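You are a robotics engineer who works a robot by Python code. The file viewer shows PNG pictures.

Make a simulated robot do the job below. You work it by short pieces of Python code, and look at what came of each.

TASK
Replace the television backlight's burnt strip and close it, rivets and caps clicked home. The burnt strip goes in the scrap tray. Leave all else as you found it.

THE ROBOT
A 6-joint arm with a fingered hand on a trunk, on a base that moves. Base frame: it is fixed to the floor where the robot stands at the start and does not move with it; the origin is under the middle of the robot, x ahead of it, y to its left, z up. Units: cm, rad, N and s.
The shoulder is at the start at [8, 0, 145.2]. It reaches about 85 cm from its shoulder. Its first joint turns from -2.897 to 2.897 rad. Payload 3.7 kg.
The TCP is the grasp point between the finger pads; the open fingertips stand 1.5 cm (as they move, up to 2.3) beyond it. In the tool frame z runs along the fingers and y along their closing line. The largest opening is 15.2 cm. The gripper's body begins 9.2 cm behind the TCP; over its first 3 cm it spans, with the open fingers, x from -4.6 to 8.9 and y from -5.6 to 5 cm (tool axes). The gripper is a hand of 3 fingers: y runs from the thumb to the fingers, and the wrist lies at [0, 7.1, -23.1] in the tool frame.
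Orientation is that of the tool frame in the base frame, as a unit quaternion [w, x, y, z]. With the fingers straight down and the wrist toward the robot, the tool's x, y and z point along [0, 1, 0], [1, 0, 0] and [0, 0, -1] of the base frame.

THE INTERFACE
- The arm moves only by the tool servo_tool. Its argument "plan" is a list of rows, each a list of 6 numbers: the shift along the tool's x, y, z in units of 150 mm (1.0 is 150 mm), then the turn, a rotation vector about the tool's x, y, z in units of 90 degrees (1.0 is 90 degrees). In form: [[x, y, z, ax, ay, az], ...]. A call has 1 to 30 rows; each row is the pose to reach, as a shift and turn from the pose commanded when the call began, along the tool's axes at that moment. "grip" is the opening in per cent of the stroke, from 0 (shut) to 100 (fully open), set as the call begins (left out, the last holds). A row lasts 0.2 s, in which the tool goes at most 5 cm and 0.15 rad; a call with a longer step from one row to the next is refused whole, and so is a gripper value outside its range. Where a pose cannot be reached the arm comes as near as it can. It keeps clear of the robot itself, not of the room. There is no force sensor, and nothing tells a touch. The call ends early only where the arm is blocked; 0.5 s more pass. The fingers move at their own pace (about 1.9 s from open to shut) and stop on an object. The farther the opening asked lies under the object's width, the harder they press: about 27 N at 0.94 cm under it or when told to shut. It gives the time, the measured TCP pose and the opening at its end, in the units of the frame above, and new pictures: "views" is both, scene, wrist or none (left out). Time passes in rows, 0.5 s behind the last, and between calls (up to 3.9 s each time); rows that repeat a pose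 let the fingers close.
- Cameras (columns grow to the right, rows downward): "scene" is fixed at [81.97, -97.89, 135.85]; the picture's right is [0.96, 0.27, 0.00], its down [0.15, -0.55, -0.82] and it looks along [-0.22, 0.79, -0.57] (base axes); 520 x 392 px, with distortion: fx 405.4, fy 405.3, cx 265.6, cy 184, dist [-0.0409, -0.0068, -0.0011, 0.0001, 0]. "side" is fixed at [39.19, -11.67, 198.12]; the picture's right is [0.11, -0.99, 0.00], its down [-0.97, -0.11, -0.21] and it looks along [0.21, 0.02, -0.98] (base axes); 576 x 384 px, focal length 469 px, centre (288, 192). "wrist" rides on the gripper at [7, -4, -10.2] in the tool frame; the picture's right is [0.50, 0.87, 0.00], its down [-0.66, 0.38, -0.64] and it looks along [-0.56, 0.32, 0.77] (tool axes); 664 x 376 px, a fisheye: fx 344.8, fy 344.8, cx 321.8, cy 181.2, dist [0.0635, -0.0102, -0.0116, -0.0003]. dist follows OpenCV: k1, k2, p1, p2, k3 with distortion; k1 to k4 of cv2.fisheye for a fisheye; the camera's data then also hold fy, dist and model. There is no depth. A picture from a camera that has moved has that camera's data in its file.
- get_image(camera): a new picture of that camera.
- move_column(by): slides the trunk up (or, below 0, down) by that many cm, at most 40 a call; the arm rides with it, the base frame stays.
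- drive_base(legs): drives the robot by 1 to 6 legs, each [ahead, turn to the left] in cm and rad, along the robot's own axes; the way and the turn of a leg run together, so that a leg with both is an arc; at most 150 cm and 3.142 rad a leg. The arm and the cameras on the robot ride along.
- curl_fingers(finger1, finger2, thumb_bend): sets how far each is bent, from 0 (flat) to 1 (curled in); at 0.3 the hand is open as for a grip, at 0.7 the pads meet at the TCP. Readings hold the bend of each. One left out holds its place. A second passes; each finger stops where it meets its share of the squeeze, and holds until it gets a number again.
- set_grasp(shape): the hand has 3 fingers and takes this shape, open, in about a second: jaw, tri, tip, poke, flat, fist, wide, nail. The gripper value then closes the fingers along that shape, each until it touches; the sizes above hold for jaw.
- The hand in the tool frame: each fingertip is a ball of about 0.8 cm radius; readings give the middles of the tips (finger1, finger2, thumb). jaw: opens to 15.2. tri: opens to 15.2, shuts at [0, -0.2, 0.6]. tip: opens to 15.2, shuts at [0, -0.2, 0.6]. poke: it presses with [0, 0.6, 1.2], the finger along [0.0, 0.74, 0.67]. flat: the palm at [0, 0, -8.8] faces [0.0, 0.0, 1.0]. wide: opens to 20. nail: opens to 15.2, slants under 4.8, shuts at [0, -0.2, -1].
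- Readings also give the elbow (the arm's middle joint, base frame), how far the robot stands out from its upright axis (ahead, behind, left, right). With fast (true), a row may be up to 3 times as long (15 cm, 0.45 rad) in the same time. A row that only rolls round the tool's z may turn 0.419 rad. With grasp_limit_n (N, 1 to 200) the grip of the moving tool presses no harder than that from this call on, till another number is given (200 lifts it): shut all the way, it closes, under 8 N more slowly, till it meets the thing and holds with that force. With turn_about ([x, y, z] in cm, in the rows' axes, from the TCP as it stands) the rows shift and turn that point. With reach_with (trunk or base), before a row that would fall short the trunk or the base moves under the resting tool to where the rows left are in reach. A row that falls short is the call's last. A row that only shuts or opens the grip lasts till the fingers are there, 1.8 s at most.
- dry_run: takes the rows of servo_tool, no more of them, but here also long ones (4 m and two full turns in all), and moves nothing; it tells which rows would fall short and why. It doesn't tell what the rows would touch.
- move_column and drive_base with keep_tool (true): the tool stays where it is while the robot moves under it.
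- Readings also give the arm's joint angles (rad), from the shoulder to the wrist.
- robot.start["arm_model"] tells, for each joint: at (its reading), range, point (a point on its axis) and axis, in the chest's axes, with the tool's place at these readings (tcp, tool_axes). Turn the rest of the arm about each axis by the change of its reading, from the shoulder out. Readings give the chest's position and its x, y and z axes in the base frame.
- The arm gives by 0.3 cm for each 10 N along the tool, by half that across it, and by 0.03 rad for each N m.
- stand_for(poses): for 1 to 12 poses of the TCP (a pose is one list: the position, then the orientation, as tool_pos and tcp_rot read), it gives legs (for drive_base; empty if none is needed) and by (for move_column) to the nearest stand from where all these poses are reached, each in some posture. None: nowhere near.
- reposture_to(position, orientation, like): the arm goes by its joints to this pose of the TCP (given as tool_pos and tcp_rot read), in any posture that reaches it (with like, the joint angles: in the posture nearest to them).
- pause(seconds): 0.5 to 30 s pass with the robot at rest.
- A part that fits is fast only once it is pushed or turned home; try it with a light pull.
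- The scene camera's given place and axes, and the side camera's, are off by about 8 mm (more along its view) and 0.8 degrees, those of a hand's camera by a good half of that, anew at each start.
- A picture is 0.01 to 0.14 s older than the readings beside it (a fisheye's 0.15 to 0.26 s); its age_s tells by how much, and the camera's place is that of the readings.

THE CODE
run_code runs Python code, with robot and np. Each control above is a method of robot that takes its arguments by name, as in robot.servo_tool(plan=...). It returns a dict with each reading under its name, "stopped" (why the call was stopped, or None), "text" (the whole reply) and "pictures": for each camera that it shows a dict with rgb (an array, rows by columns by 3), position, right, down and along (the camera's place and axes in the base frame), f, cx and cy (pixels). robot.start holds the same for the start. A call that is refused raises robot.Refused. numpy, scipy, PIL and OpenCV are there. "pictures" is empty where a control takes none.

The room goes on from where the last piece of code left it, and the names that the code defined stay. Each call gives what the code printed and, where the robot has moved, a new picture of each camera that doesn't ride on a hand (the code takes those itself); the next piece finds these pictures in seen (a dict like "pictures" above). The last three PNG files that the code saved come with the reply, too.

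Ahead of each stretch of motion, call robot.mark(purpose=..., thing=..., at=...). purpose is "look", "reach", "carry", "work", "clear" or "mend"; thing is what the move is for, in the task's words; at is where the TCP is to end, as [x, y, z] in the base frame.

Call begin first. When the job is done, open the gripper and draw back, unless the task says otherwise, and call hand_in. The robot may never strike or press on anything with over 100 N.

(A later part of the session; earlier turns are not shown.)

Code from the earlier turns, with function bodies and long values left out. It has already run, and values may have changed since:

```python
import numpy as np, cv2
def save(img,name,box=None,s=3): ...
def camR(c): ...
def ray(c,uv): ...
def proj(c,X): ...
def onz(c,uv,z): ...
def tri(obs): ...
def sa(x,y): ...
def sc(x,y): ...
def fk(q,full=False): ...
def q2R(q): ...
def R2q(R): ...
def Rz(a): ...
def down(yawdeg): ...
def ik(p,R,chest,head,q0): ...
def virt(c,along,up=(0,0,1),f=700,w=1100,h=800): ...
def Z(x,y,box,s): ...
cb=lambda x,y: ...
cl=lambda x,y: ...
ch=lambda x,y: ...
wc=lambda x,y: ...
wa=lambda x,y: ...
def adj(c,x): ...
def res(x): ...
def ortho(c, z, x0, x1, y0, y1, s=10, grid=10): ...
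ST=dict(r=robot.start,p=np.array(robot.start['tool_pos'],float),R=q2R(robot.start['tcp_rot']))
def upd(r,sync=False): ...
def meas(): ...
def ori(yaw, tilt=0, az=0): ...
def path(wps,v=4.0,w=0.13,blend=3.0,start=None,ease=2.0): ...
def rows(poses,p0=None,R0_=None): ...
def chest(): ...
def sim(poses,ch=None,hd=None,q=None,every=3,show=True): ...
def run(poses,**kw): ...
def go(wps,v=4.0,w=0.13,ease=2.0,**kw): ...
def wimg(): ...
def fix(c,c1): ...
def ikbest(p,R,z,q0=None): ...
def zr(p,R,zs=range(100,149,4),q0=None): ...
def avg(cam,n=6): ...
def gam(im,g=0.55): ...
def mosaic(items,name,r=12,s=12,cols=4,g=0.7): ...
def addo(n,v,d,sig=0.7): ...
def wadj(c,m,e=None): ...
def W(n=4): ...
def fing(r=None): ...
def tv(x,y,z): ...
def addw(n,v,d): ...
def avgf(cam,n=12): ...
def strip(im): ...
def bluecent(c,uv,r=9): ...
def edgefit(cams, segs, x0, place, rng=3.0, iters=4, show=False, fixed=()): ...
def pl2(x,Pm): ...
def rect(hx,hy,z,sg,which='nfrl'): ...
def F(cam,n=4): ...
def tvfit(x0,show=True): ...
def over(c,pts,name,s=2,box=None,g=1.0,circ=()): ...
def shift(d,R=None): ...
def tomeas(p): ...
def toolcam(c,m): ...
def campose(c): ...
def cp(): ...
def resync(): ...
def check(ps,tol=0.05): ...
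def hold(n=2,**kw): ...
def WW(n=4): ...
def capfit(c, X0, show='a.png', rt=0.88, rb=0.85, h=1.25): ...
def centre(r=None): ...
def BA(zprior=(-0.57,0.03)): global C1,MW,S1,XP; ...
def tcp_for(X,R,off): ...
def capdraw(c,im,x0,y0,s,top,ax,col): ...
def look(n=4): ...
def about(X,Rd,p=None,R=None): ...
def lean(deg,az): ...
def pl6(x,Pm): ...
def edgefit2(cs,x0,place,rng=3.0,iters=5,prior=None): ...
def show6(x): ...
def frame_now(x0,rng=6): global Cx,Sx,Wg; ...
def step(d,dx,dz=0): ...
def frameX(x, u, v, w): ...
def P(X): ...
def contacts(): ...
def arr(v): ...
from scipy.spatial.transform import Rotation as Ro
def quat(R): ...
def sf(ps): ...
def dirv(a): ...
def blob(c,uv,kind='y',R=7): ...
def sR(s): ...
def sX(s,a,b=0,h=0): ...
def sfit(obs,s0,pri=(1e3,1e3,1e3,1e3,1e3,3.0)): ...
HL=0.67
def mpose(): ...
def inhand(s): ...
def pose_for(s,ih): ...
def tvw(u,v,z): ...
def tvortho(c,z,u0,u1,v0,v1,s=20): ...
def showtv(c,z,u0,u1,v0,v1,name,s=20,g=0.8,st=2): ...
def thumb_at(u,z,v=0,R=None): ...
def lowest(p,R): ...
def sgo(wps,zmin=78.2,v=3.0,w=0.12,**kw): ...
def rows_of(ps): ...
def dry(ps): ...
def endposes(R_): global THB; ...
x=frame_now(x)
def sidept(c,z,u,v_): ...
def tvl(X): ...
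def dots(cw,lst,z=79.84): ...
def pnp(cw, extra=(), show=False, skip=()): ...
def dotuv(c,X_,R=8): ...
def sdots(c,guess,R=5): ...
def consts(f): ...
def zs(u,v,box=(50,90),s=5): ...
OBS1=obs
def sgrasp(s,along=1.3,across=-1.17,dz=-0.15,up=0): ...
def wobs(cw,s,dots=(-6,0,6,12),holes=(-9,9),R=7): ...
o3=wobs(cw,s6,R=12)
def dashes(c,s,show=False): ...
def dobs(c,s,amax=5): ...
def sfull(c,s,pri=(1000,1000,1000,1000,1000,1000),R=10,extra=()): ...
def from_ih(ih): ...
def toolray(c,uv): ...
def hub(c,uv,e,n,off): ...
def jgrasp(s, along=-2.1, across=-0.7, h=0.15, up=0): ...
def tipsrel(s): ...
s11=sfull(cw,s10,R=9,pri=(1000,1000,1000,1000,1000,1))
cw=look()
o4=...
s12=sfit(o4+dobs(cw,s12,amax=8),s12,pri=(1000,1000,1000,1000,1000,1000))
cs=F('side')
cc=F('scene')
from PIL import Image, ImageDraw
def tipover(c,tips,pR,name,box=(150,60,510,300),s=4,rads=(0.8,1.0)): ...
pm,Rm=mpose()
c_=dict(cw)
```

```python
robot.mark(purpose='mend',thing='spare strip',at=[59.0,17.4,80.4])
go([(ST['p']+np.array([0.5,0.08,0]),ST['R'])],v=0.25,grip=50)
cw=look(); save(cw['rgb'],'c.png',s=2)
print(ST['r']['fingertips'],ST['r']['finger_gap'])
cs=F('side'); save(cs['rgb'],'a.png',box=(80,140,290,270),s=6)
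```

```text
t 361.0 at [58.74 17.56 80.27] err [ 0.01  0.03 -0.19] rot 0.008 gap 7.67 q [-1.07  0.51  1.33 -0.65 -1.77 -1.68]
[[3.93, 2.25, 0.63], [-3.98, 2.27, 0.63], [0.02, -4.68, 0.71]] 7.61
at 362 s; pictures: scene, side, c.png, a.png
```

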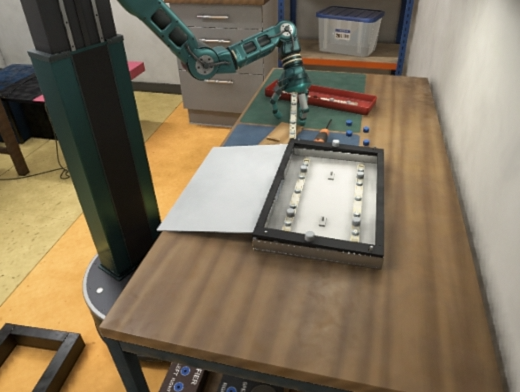

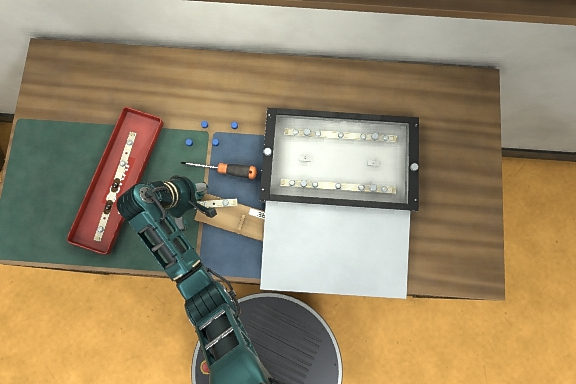

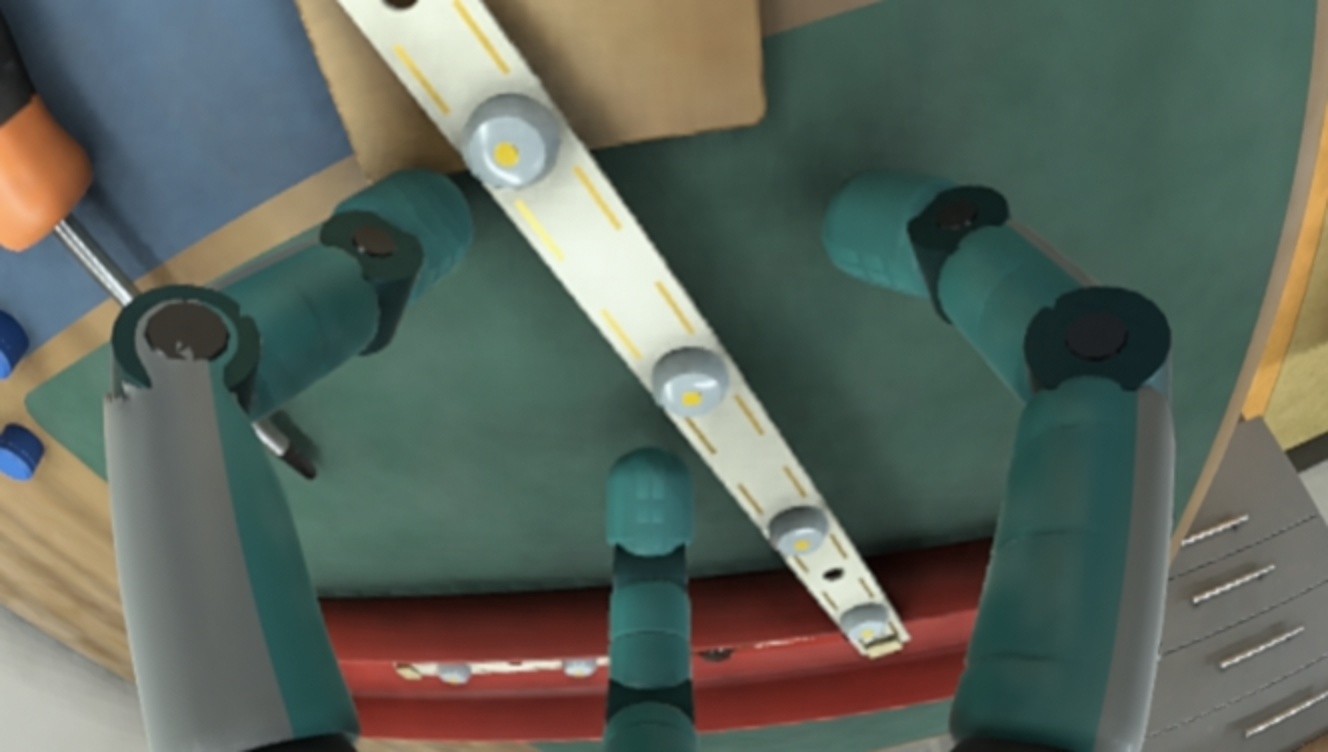

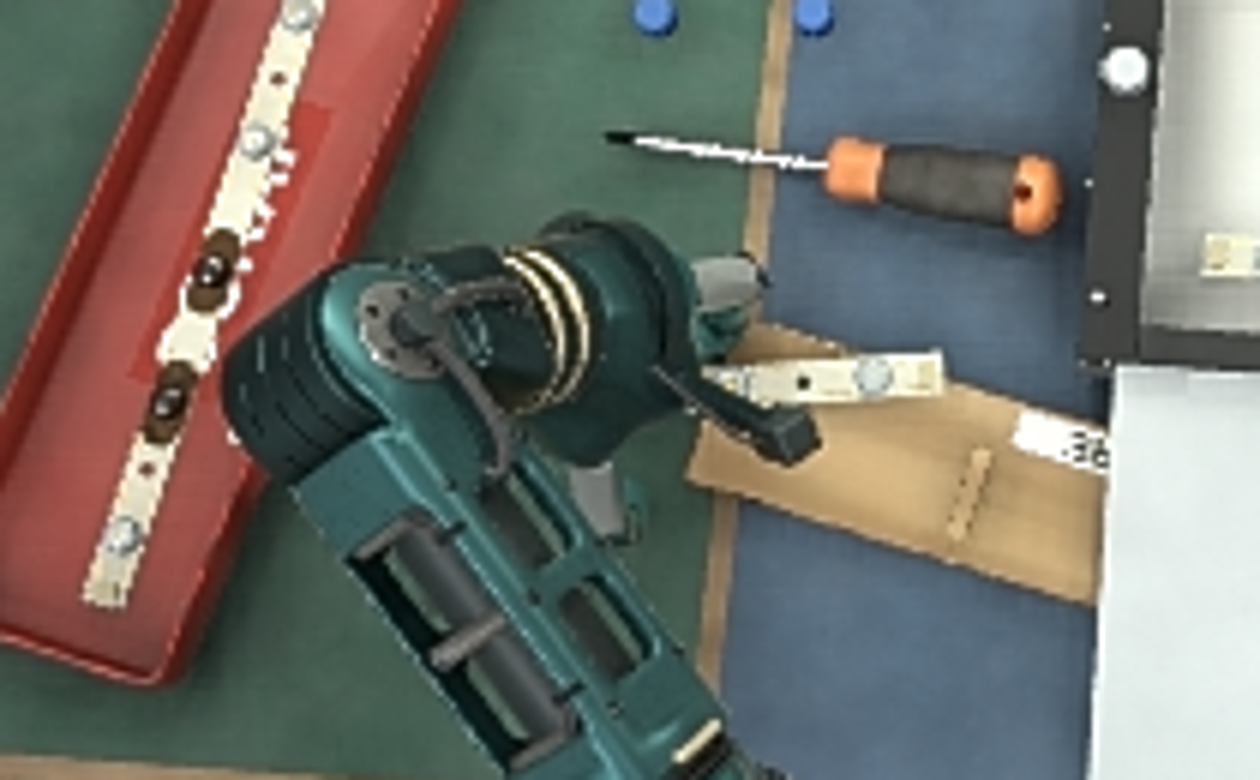

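```python
cs=F('side',8); cc=F('scene',8)
cs_old=OBS1[0][0]
a=cs_old['rgb'].astype(float); b=cs['rgb'].astype(float)
save(np.clip(128+2*(b-a),0,255).astype(np.uint8),'a.png',box=(180,90,440,310),s=4)
save(cs['rgb'],'b.png',box=(180,90,440,310),s=4)
save(cc['rgb'],'c.png',box=(150,100,400,280),s=5)
xold=np.array(x).copy(); print(np.round(xold,3))
xn=frame_now(xold); print(xn)
```

```text
[ 74.98 -21.44   0.03  82.16  -0.     0.02]
n [294, 298] med 0.14
xy [ 74.94 -21.46] z 82.13 yaw 1.98 roll -0.16 pitch 1.09
holes [[84.26, -1.93, 81.88], [85.59, -40.3, 81.99], [64.28, -2.62, 82.26], [65.61, -40.99, 82.37]]
[ 74.94 -21.46   0.03  82.13  -0.     0.02]
at 362 s; pictures: scene, side, c.png, a.png, b.png
```

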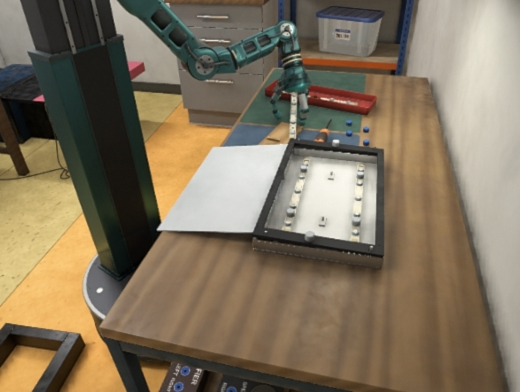

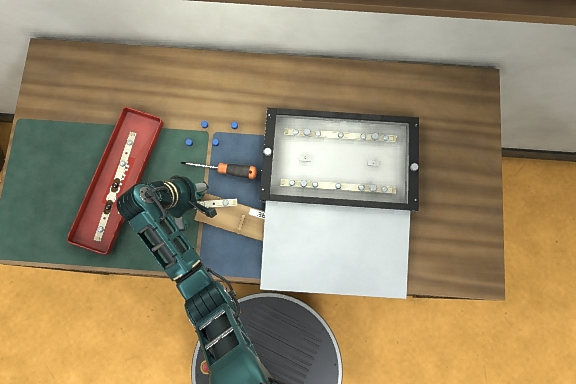

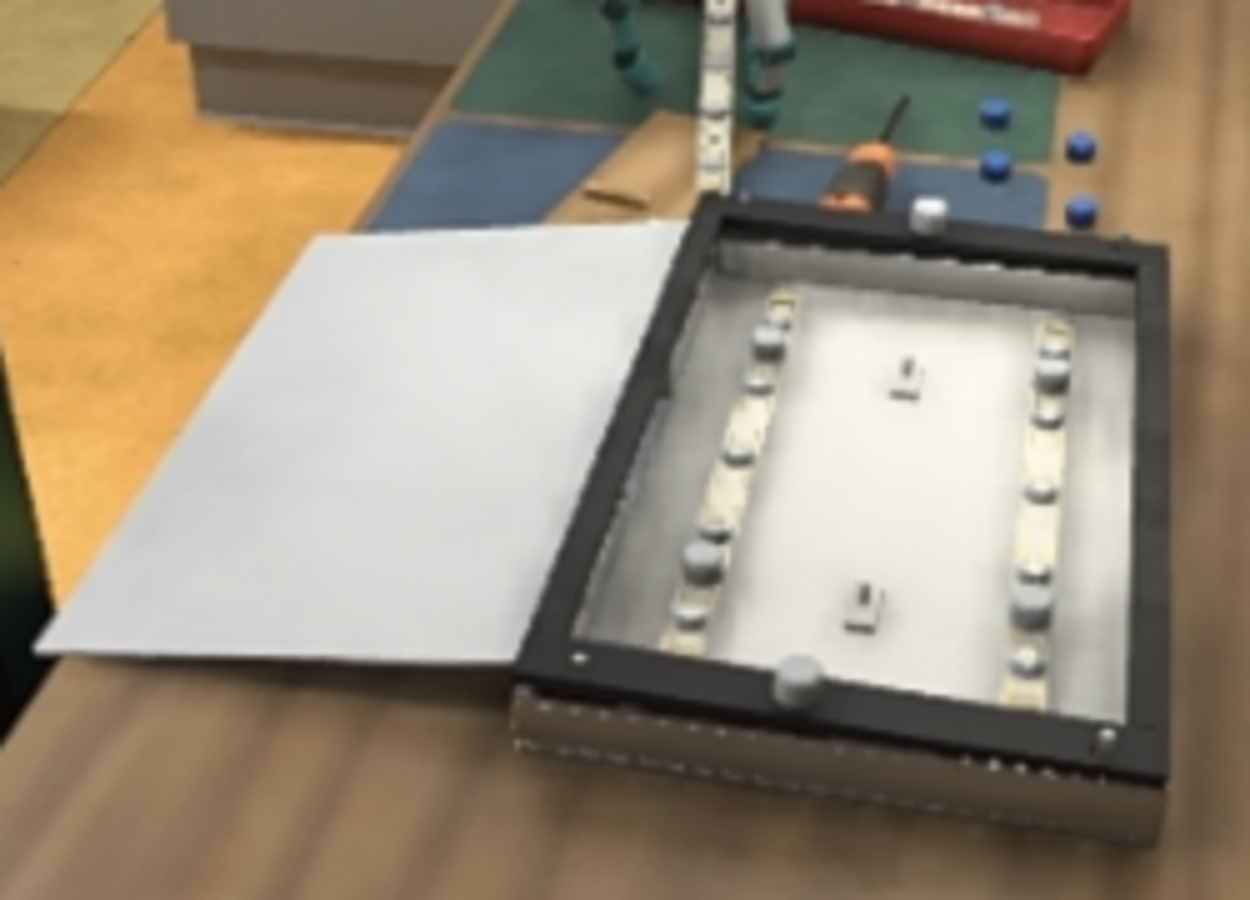

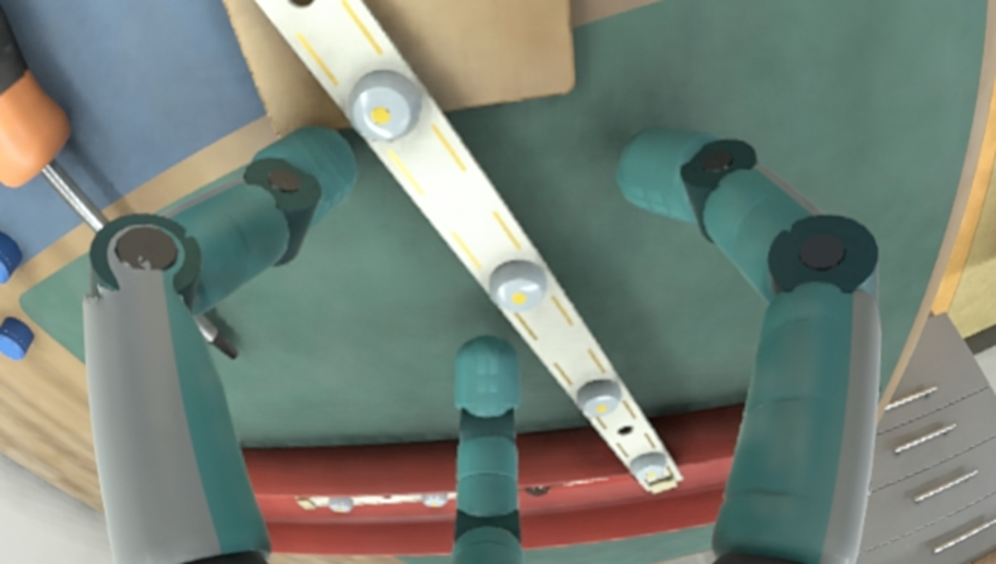

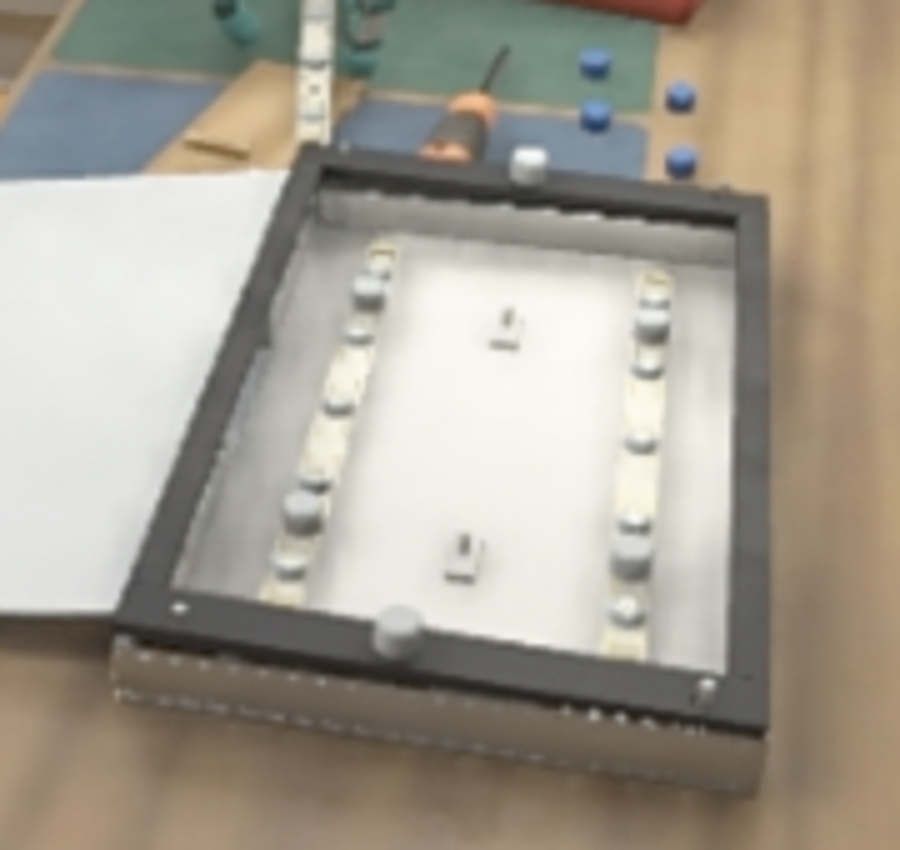

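```python
x=xn
a=cs_old['rgb'].astype(float); b=cs['rgb'].astype(float)
save(np.clip(128+2*(b-a),0,255).astype(np.uint8),'a.png',box=(180,90,440,310),s=4)
save(cs['rgb'],'b.png',box=(180,90,440,310),s=4)
s13=sfull(cw,np.array([58.6,18.8,80.1,102,4.4,0]),R=14)
```

```text
strip [ 58.38  18.78  80.13 101.13   4.04  -3.38] res [-0.   2.1 -0.1  0.7 -0.1  0.1  0.1 -0.5  0.   0.5  0.3 -0.6 -0.3 -2.5  0.6  0.6  0.8  0.2 -0.9 -0.8 -0.9 -1.2  0.4  1.1  0.   0.4]
strip [ 58.35  18.74  80.12 100.99   4.13  -1.74] res [ 0.2  0.6 -0.1  0.  -0.2 -0.  -0.1 -0.4  0.1  0.4  0.  -0.4 -0.7 -1.   0.6  0.4  0.7  1.  -0.5 -0.5 -0.7 -1.   0.5  0.6  0.2  0.4]
13 [(-6, 0), (0, 0), (6, 0), (12, 0), (9, 0), (-4.4, -0.6), (-4.4, 0.6), (-1.6, -0.6), (-1.6, 0.6), (1.6, -0.6), (1.6, 0.6), (4.4, -0.6), (4.4, 0.6)]
at 362 s; pictures: a.png, b.png
```

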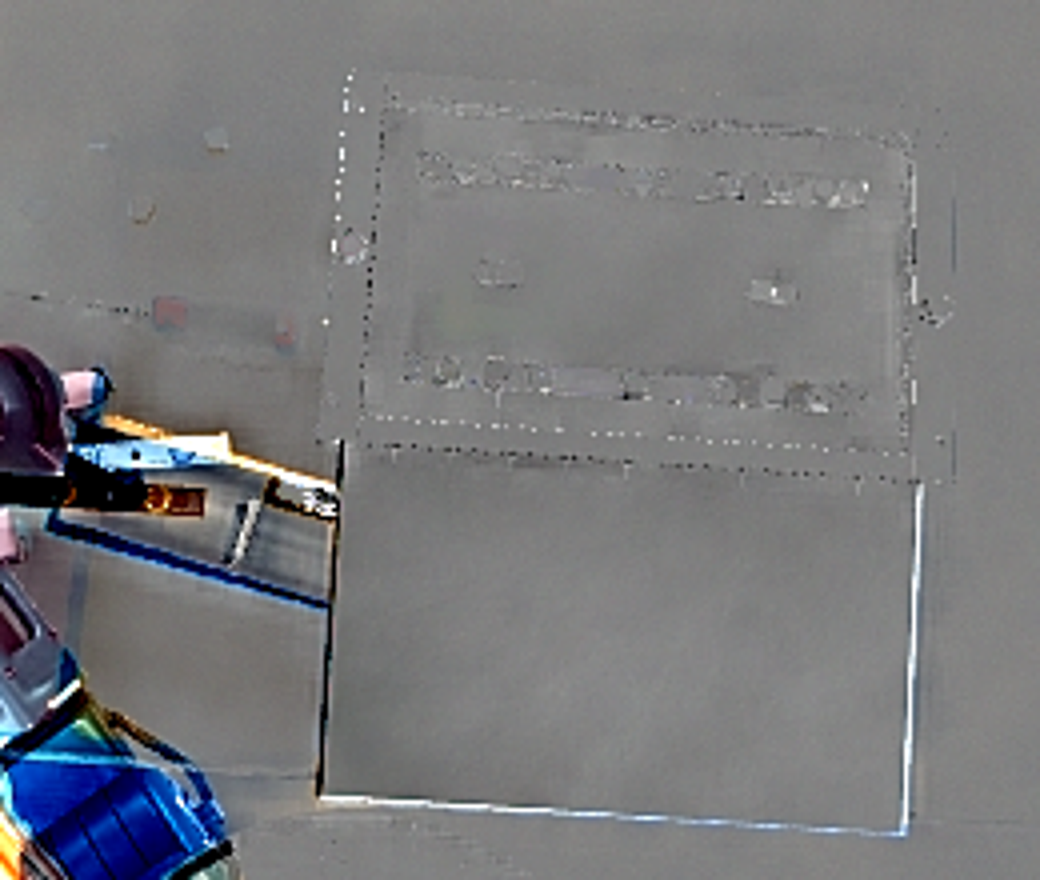

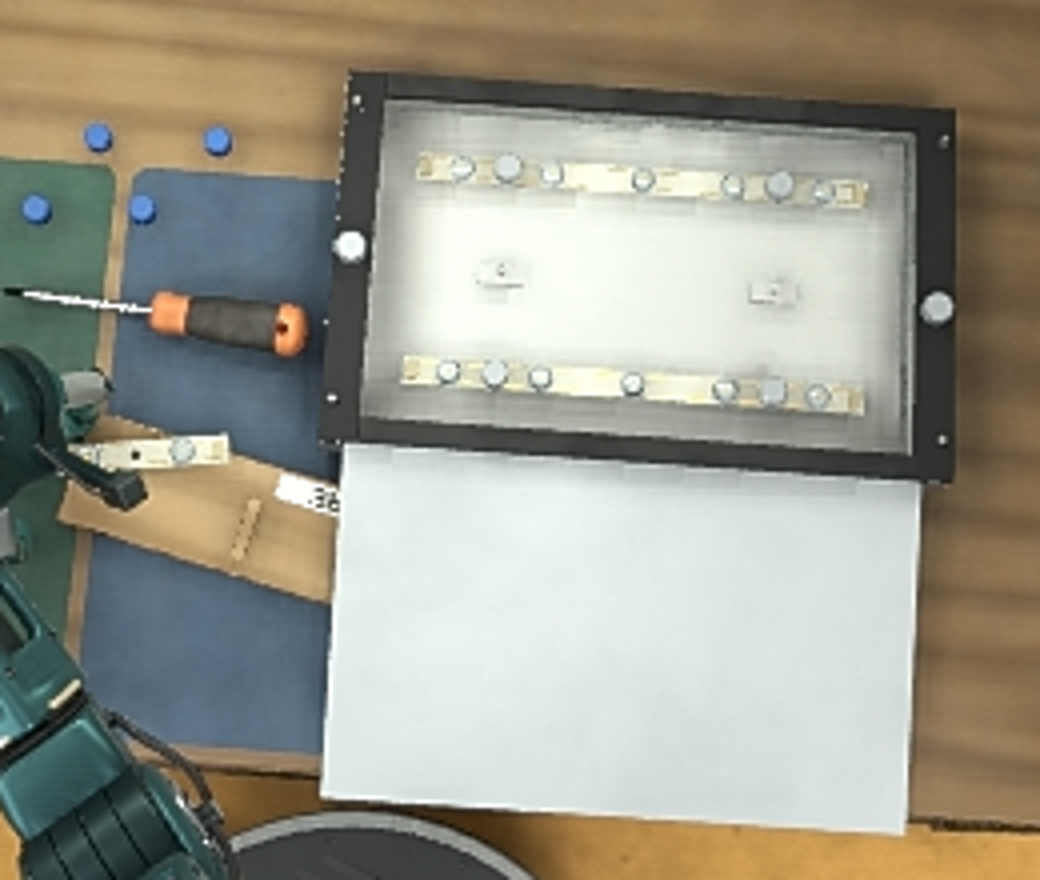

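```python
s13=np.array([58.35,18.74,80.14,101.0,4.2,0])
def ngrasp(s,along=-2.0,across=-1.17,top=0.47,up=0):
    s=np.array(s,float).copy(); s[5]=0
    Rs=sR(s); R=Rs@down(30)
    return s[:3]+Rs@np.array([along,across,-top+up]),R
pg,Rg=ngrasp(s13); pa,Ra=ngrasp(s13,up=4.6)
print(pg,pa)
p0=ST['p']+np.array([0.1,0,2.0])
ps=path([(p0,ST['R']),(pa,Ra)],v=2.0,w=0.1); dry(ps+[(pg,Rg)])
robot.mark(purpose='mend',thing='spare strip',at=[float(v) for v in np.round(pg,1)])
go([(p0,ST['R']),(pa,Ra)],v=2.0,w=0.1)
upd(robot.set_grasp(shape='nail'))
hold(1,grip=31,grasp_limit_n=200)
print(ST['r']['tool_pos'],ST['r']['fingertips'],ST['r']['finger_gap'])
robot.mark(purpose='reach',thing='spare strip',at=[float(v) for v in np.round(pg,1)])
go([(pg+np.array([-0.05,0,0.22]),Rg)],v=1.2)
cw=look(); save(cw['rgb'],'c.png',s=2)
def sfull2(c,s,pri=(1000,1000,1000,1000,1000,1000),R=10):
    s=np.array(s,float)
    for it in range(3):
        o=wobs(c,s,R=R if it==0 else 7,holes=(9,))+dobs(c,s,amax=8)
        import io,contextlib
        with contextlib.redirect_stdout(io.StringIO()) as f: s=sfit(o,s,pri=pri)
    print(f.getvalue().strip(),len(o))
    return s
s14=sfull2(cw,s13,R=10,pri=(1000,1000,1000,1000,1000,1)); print(inhand(s14)); tipsrel(s14)
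```

```text
[59.87 17.04 79.52] [59.94 16.71 84.11]
t 363.3 at [59.84 16.7  83.98] err [-0.1  -0.01 -0.13] rot 0.009 gap 7.53 q [-1.05  0.54  1.42 -0.67 -1.83 -1.78]
t 366.6 at [59.85 16.69 83.96] err [-0.09 -0.02 -0.15] rot 0.009 gap 4.69 q [-1.05  0.54  1.41 -0.67 -1.83 -1.78]
[59.85, 16.69, 83.96] [[2.48, 1.45, -1.14], [-2.5, 1.52, -1.16], [-0.08, -3.11, -0.84]] 4.69
t 368.1 at [59.88 17.07 79.54] err [ 0.06  0.03 -0.2 ] rot 0.009 gap 4.82 q [-1.05  0.52  1.28 -0.65 -1.72 -1.69]
strip [ 58.3   18.66  80.24 100.91   3.92  -1.62] res [-0.4  0.  -0.1  0.4  0.  -0.1 -0.3 -0.3  0.1  0.4  0.7  0.9 -0.8 -1.3 -0.8 -1.7  0.9  1.   1.1  1.4 -0.5 -0.4 -0.3 -0.7  0.3  0.4  0.6  0.9 -0.6
 -1.1] 15
(array([ 0.11,  2.27, -0.55]), array([[-0.51,  0.86,  0.02],
       [ 0.86,  0.51,  0.01],
       [ 0.  ,  0.02, -1.  ]]))
  tip [-1.85  1.92  0.46]
  tip [ 0.92 -2.84  0.38]
  tip [-4.65 -2.86  0.43]
at 369 s; pictures: scene, side, c.png
```

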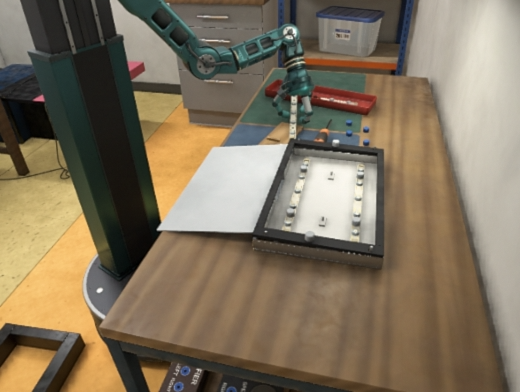

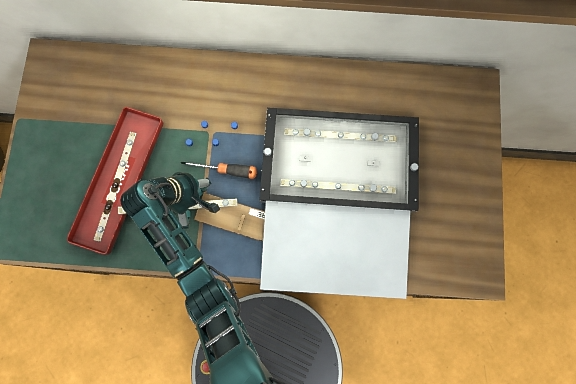

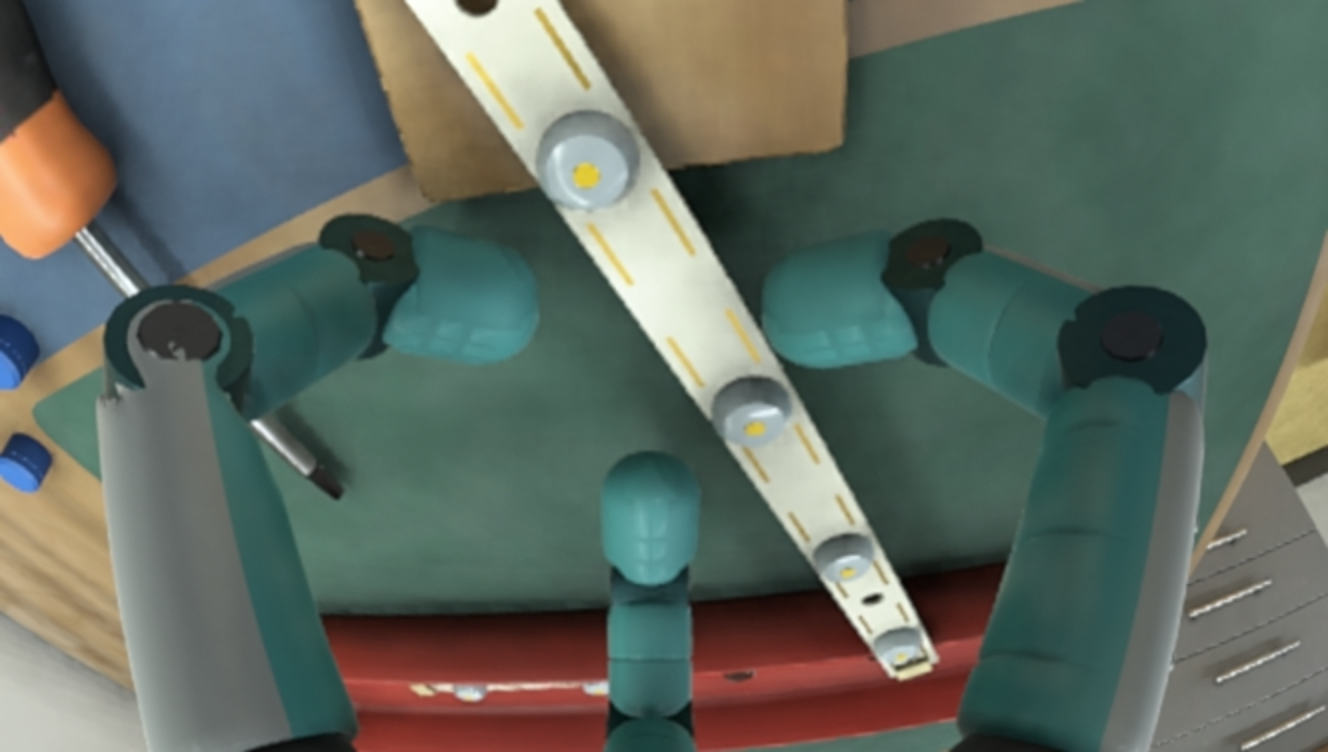

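```python
hold(8,grip=0,grasp_limit_n=5)
print(ST['r']['fingertips'],ST['r']['finger_gap'])
cw=look(); save(cw['rgb'],'c.png',s=2)
print(ST['r']['fingertips'],ST['r']['finger_gap'])
s15=sfull2(cw,s14,R=12); ih=inhand(s15); print(ih); tipsrel(s15)
```

```text
t 371.6 at [59.91 17.13 79.74] err [ 0.09  0.09 -0.  ] rot 0.009 gap 1.77 q [-1.05  0.52  1.28 -0.65 -1.72 -1.68]
[[2.06, 1.18, -0.87], [-0.9, 0.54, -0.9], [-0.04, -1.63, -1.11]] 1.77
[[2.06, 1.18, -0.87], [-0.9, 0.54, -0.9], [-0.04, -1.63, -1.11]] 1.77
strip [ 58.58  18.56  79.93 103.3    5.1    0.46] res [-3.4  1.6  0.8 -3.5 -6.1 -4.   2.4 -1.  -3.8  3.7  1.  -0.3 -2.  -2.   5.3 -0.3  5.7  6. ] 9
(array([ 0.05,  1.96, -0.08]), array([[-0.47,  0.88, -0.01],
       [ 0.88,  0.47, -0.02],
       [-0.02, -0.02, -1.  ]]))
  tip [-1.61  1.43  0.79]
  tip [-0.8  -1.49  0.86]
  tip [-3.11 -1.74  1.11]
at 372 s; pictures: scene, side, c.png
```

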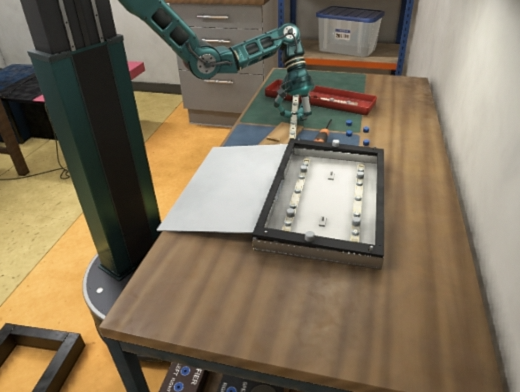

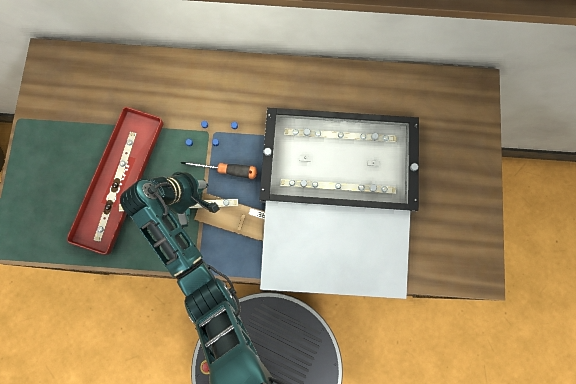

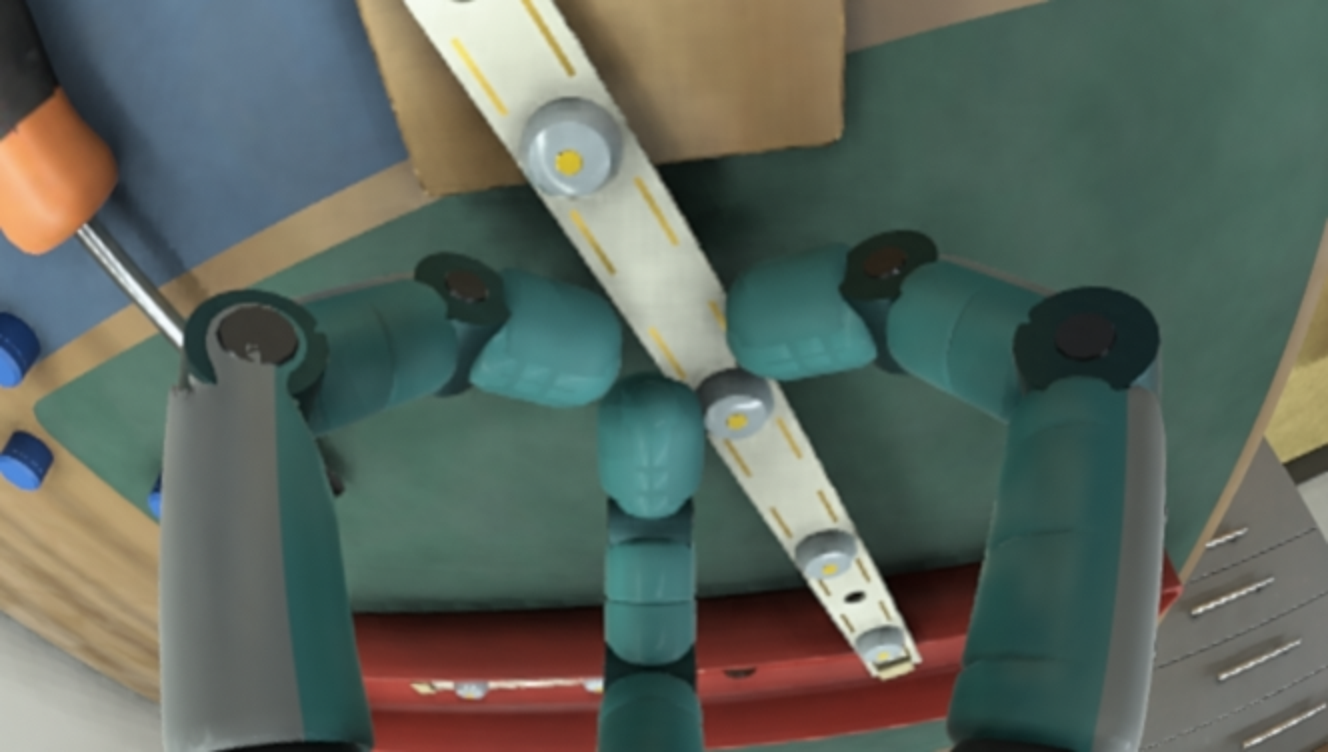

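```python
def seed(c,picks,s0):
    o=[]
    for (u,v),a,k in picks:
        o.append((c,np.ravel(blob(c,(u/2,v/2),k,8 if a<1 else 5)),(a,0,HL if k=='y' else 0)))
    return sfit(o,np.array(s0,float),pri=(1000,1000,1000,1000,1000,1000))
s15=seed(cw,[((568,162),-6,'y'),((737,421),0,'y'),((829,568),6,'y'),((883,655),12,'y'),((854,597),9,'k')],s14)
s15=sfull2(cw,s15,R=7); ih=inhand(s15); print(ih); tipsrel(s15)
print(ST['r']['chest axes'])
```

```text
strip [58.79 18.49 80.13 99.65  3.99 -1.98] res [ 0.  -0.  -0.1  0.1 -0.  -0.2 -0.1 -0.3  0.1  0.4]
strip [58.78 18.45 80.18 99.65  3.93 -0.81] res [-0.6 -0.1 -0.3  0.4 -0.   0.2 -0.   0.1  0.3  0.7  0.5  0.4  0.3  0.2 -0.9 -1.9  1.6  1.9 -0.4 -0.6 -0.2 -0.7  0.4  0.3  0.7  0.9 -1.5 -1.6 -0.
 -0.2] 15
(array([-0.04,  1.76, -0.33]), array([[-0.52,  0.85,  0.  ],
       [ 0.85,  0.52,  0.01],
       [ 0.01,  0.01, -1.  ]]))
  tip [-1.59  1.48  0.54]
  tip [-0.59 -1.38  0.55]
  tip [-2.9  -1.78  0.75]
[[0.9431, -0.3324, 0.0002], [0.3324, 0.9431, -0.0001], [-0.0002, 0.0001, 1.0]]
at 372 s; pictures: none, as the robot has not moved
```

```python
robot.mark(purpose='carry',thing='spare strip',at=[75.8,-23.2,78.9])
go([(ST['p']+np.array([0,0,1.8]),Rg)],v=0.45)
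cw=look(); save(cw['rgb'],'c.png',s=2)
print(ST['r']['fingertips'],ST['r']['finger_gap'])
s16=sfull2(cw,from_ih(ih),R=10); ih2=inhand(s16); print(ih2); tipsrel(s16)
```

```text
t 373.7 at [59.72 17.09 81.43] err [-0.1   0.05 -0.11] rot 0.012 gap 1.77 q [-1.05  0.53  1.34 -0.65 -1.77 -1.72]
[[2.06, 1.18, -0.87], [-0.89, 0.46, -0.92], [-0.04, -1.63, -1.11]] 1.77
strip [ 58.55  18.36  81.75 101.66   0.78  -5.85] res [-0.7  0.1 -0.1  0.3 -0.4  0.1 -0.7 -0.8  0.3 -0.1  1.   0.7 -0.8 -1.3 -0.8 -1.6  1.8  2.  -0.1 -0.3  0.3  0.2  0.2  0.7] 12
(array([ 0.02,  1.73, -0.25]), array([[-0.49,  0.87,  0.05],
       [ 0.87,  0.49,  0.1 ],
       [ 0.06,  0.09, -0.99]]))
  tip [-1.52  1.45  0.66]
  tip [-0.7  -1.47  0.49]
  tip [-2.94 -1.77  0.52]
at 374 s; pictures: scene, side, c.png
```

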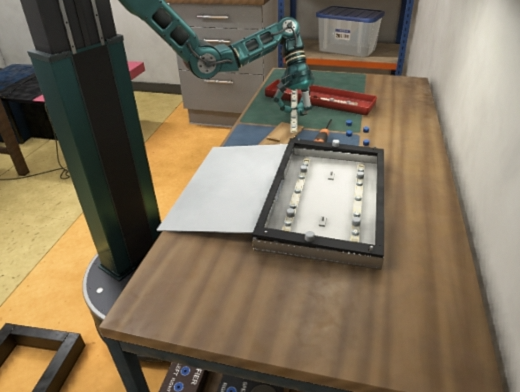

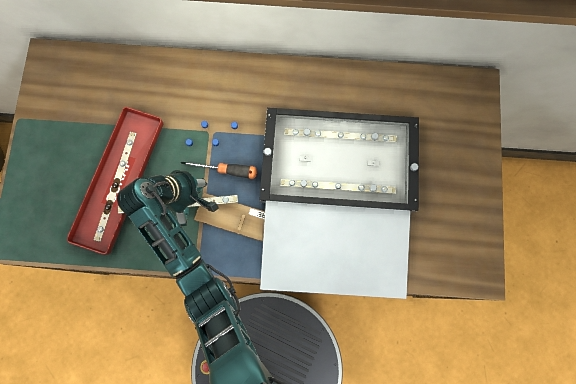

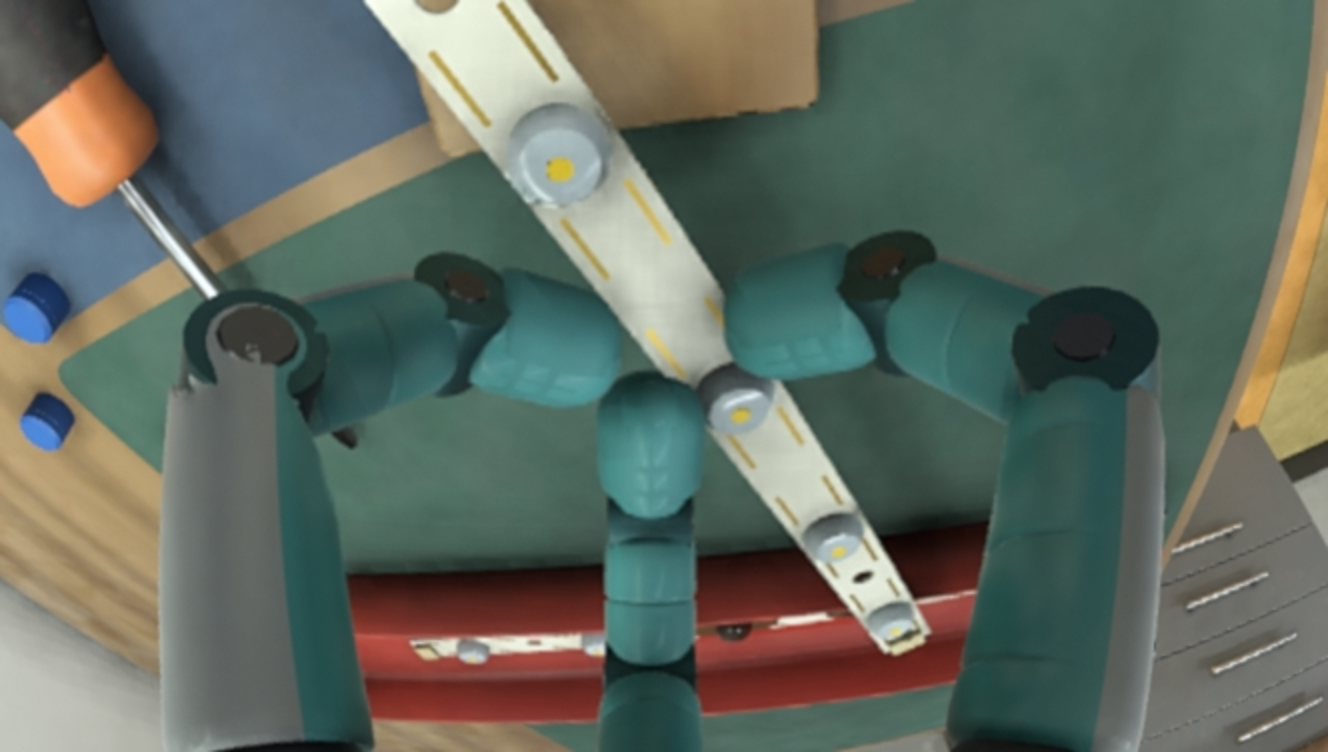

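```python
go([(ST['p']+np.array([0.3,-0.5,4.3]),Rg)],v=0.9)
cw=look(); save(cw['rgb'],'c.png',s=2)
print(ST['r']['fingertips'],ST['r']['finger_gap'])
s17=sfull2(cw,from_ih(ih2),R=10); ih3=inhand(s17); print(ih3); tipsrel(s17)
def ihdiff(a,b): print('dpos',np.round(b[0]-a[0],3),'drot(strip axes)',np.round(Ro.from_matrix(a[1].T@b[1]).as_rotvec(degrees=True),2))
ihdiff(ih2,ih3)
```

```text
t 378.0 at [60.17 16.53 85.75] err [ 0.05 -0.01 -0.09] rot 0.010 gap 1.77 q [-1.04  0.55  1.46 -0.67 -1.87 -1.83]
[[2.06, 1.18, -0.87], [-0.89, 0.46, -0.92], [-0.04, -1.63, -1.11]] 1.77
strip [ 58.99  17.89  86.16 101.48  -0.11  -6.81] res [-0.1  0.4  0.3  0.5 -0.1 -0.  -1.2 -0.5  0.6 -0.3  0.7  0.8 -1.1 -1.5 -0.8 -1.6  1.6  1.9 -0.7 -1.  -0.3 -0.4  0.6  0.7  0.6  0.9] 13
(array([-0.05,  1.82, -0.34]), array([[-0.5 ,  0.87,  0.06],
       [ 0.86,  0.49,  0.12],
       [ 0.07,  0.11, -0.99]]))
  tip [-1.64  1.46  0.57]
  tip [-0.8  -1.45  0.36]
  tip [-3.04 -1.76  0.35]
dpos [-0.07  0.09 -0.09] drot(strip axes) [-1.05  0.79 -0.2 ]
at 379 s; pictures: scene, side, c.png
```

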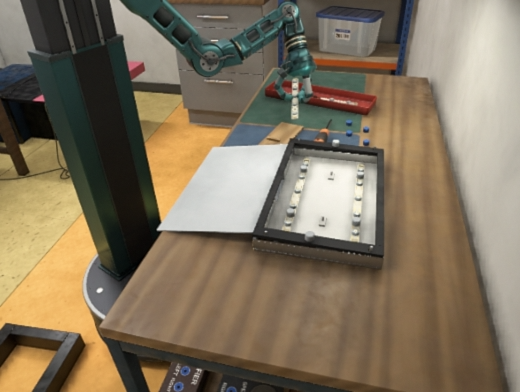

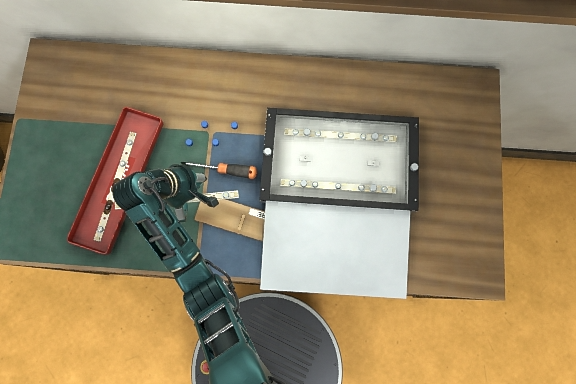

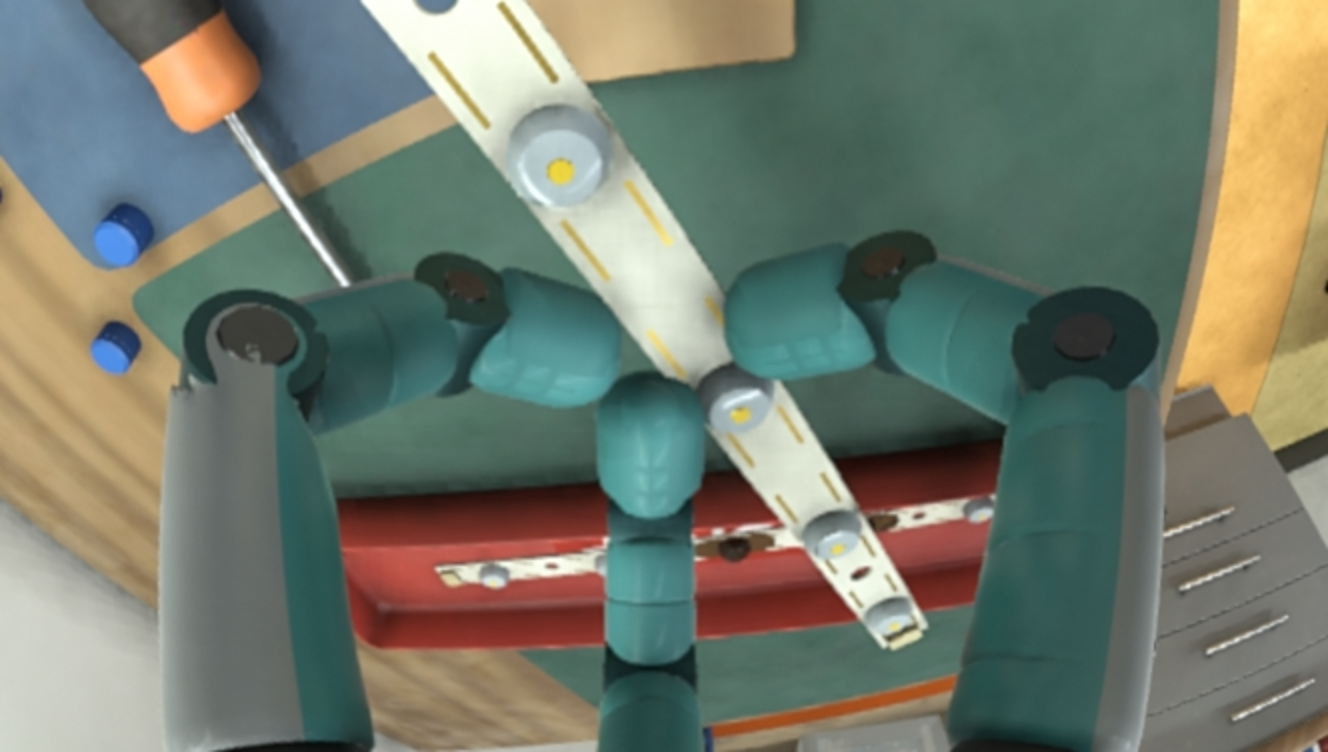

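```python
st=np.r_[tvw(0,0,85.6),91.97,0,-5.0]
pt,Rt=pose_for(st,ih3); print(pt,np.round(Rt[:,2],3))
stl=st.copy(); stl[2]=79.2; pl,Rl=pose_for(stl,ih3)
pmid=np.array([70.5,-4,86.2])
ps=path([(pmid,Rt),(pt,Rt)],v=2.6,w=0.08); print(len(ps)); dry(ps+[(pl,Rl)])
go([(pmid,Rt),(pt,Rt)],v=2.6,w=0.08)
cw=look(); save(cw['rgb'],'c.png',s=2); CHOV=cw
print(ST['r']['fingertips'],ST['r']['chest position'])
s18=sfull2(cw,from_ih(ih3),R=9); ih4=inhand(s18); ihdiff(ih3,ih4)
try:
    cwc,ptrue,Rtrue=pnp(cw,show=True)
    print(ptrue-mpose()[0])
    for v_ in (-9,9): print(v_,proj(cwc,tvw(0,v_,80.02)))
except Exception as e: print('pnp',e)
save(gam(cw['rgb'],1.5),'b.png',s=2)
```

```text
[ 75.93 -22.93  85.12] [-0.03  0.07 -1.  ]
19
t 384.9 at [ 76.19 -23.    84.98] err [ 0.26 -0.07 -0.14] rot 0.010 gap 1.73 q [-0.17  0.8   0.96 -0.45 -1.32 -2.28]
[[2.06, 1.18, -0.87], [-0.89, 0.46, -0.92], [-0.04, -1.63, -1.11]] [12.79, -7.06, 128.39]
strip [ 75.13 -21.49  85.45  92.08  -1.38  -6.62] res [-0.1  0.4  0.4  1.   0.2  0.4 -0.5 -0.7 -0.4  0.1  0.8  1.1 -1.6 -2.  -0.4 -1.4  1.   1.3  0.1 -0.   0.1 -0.2 -0.  -0.2  0.4  0.3] 13
dpos [0.13 0.04 0.01] drot(strip axes) [-1.28  1.63 -0.1 ]
pnp n 3 [(7, -12), (7, -6), (-7, 0)] res 0.17 tcp(uvz) [ 0.99 -1.57 84.85] tilt(uv) [-0.02  0.08]
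[-0.12  0.07 -0.13]
-9 [[246.79 -33.05]]
9 [[410.38 218.26]]
at 386 s; pictures: scene, side, c.png, b.png
```

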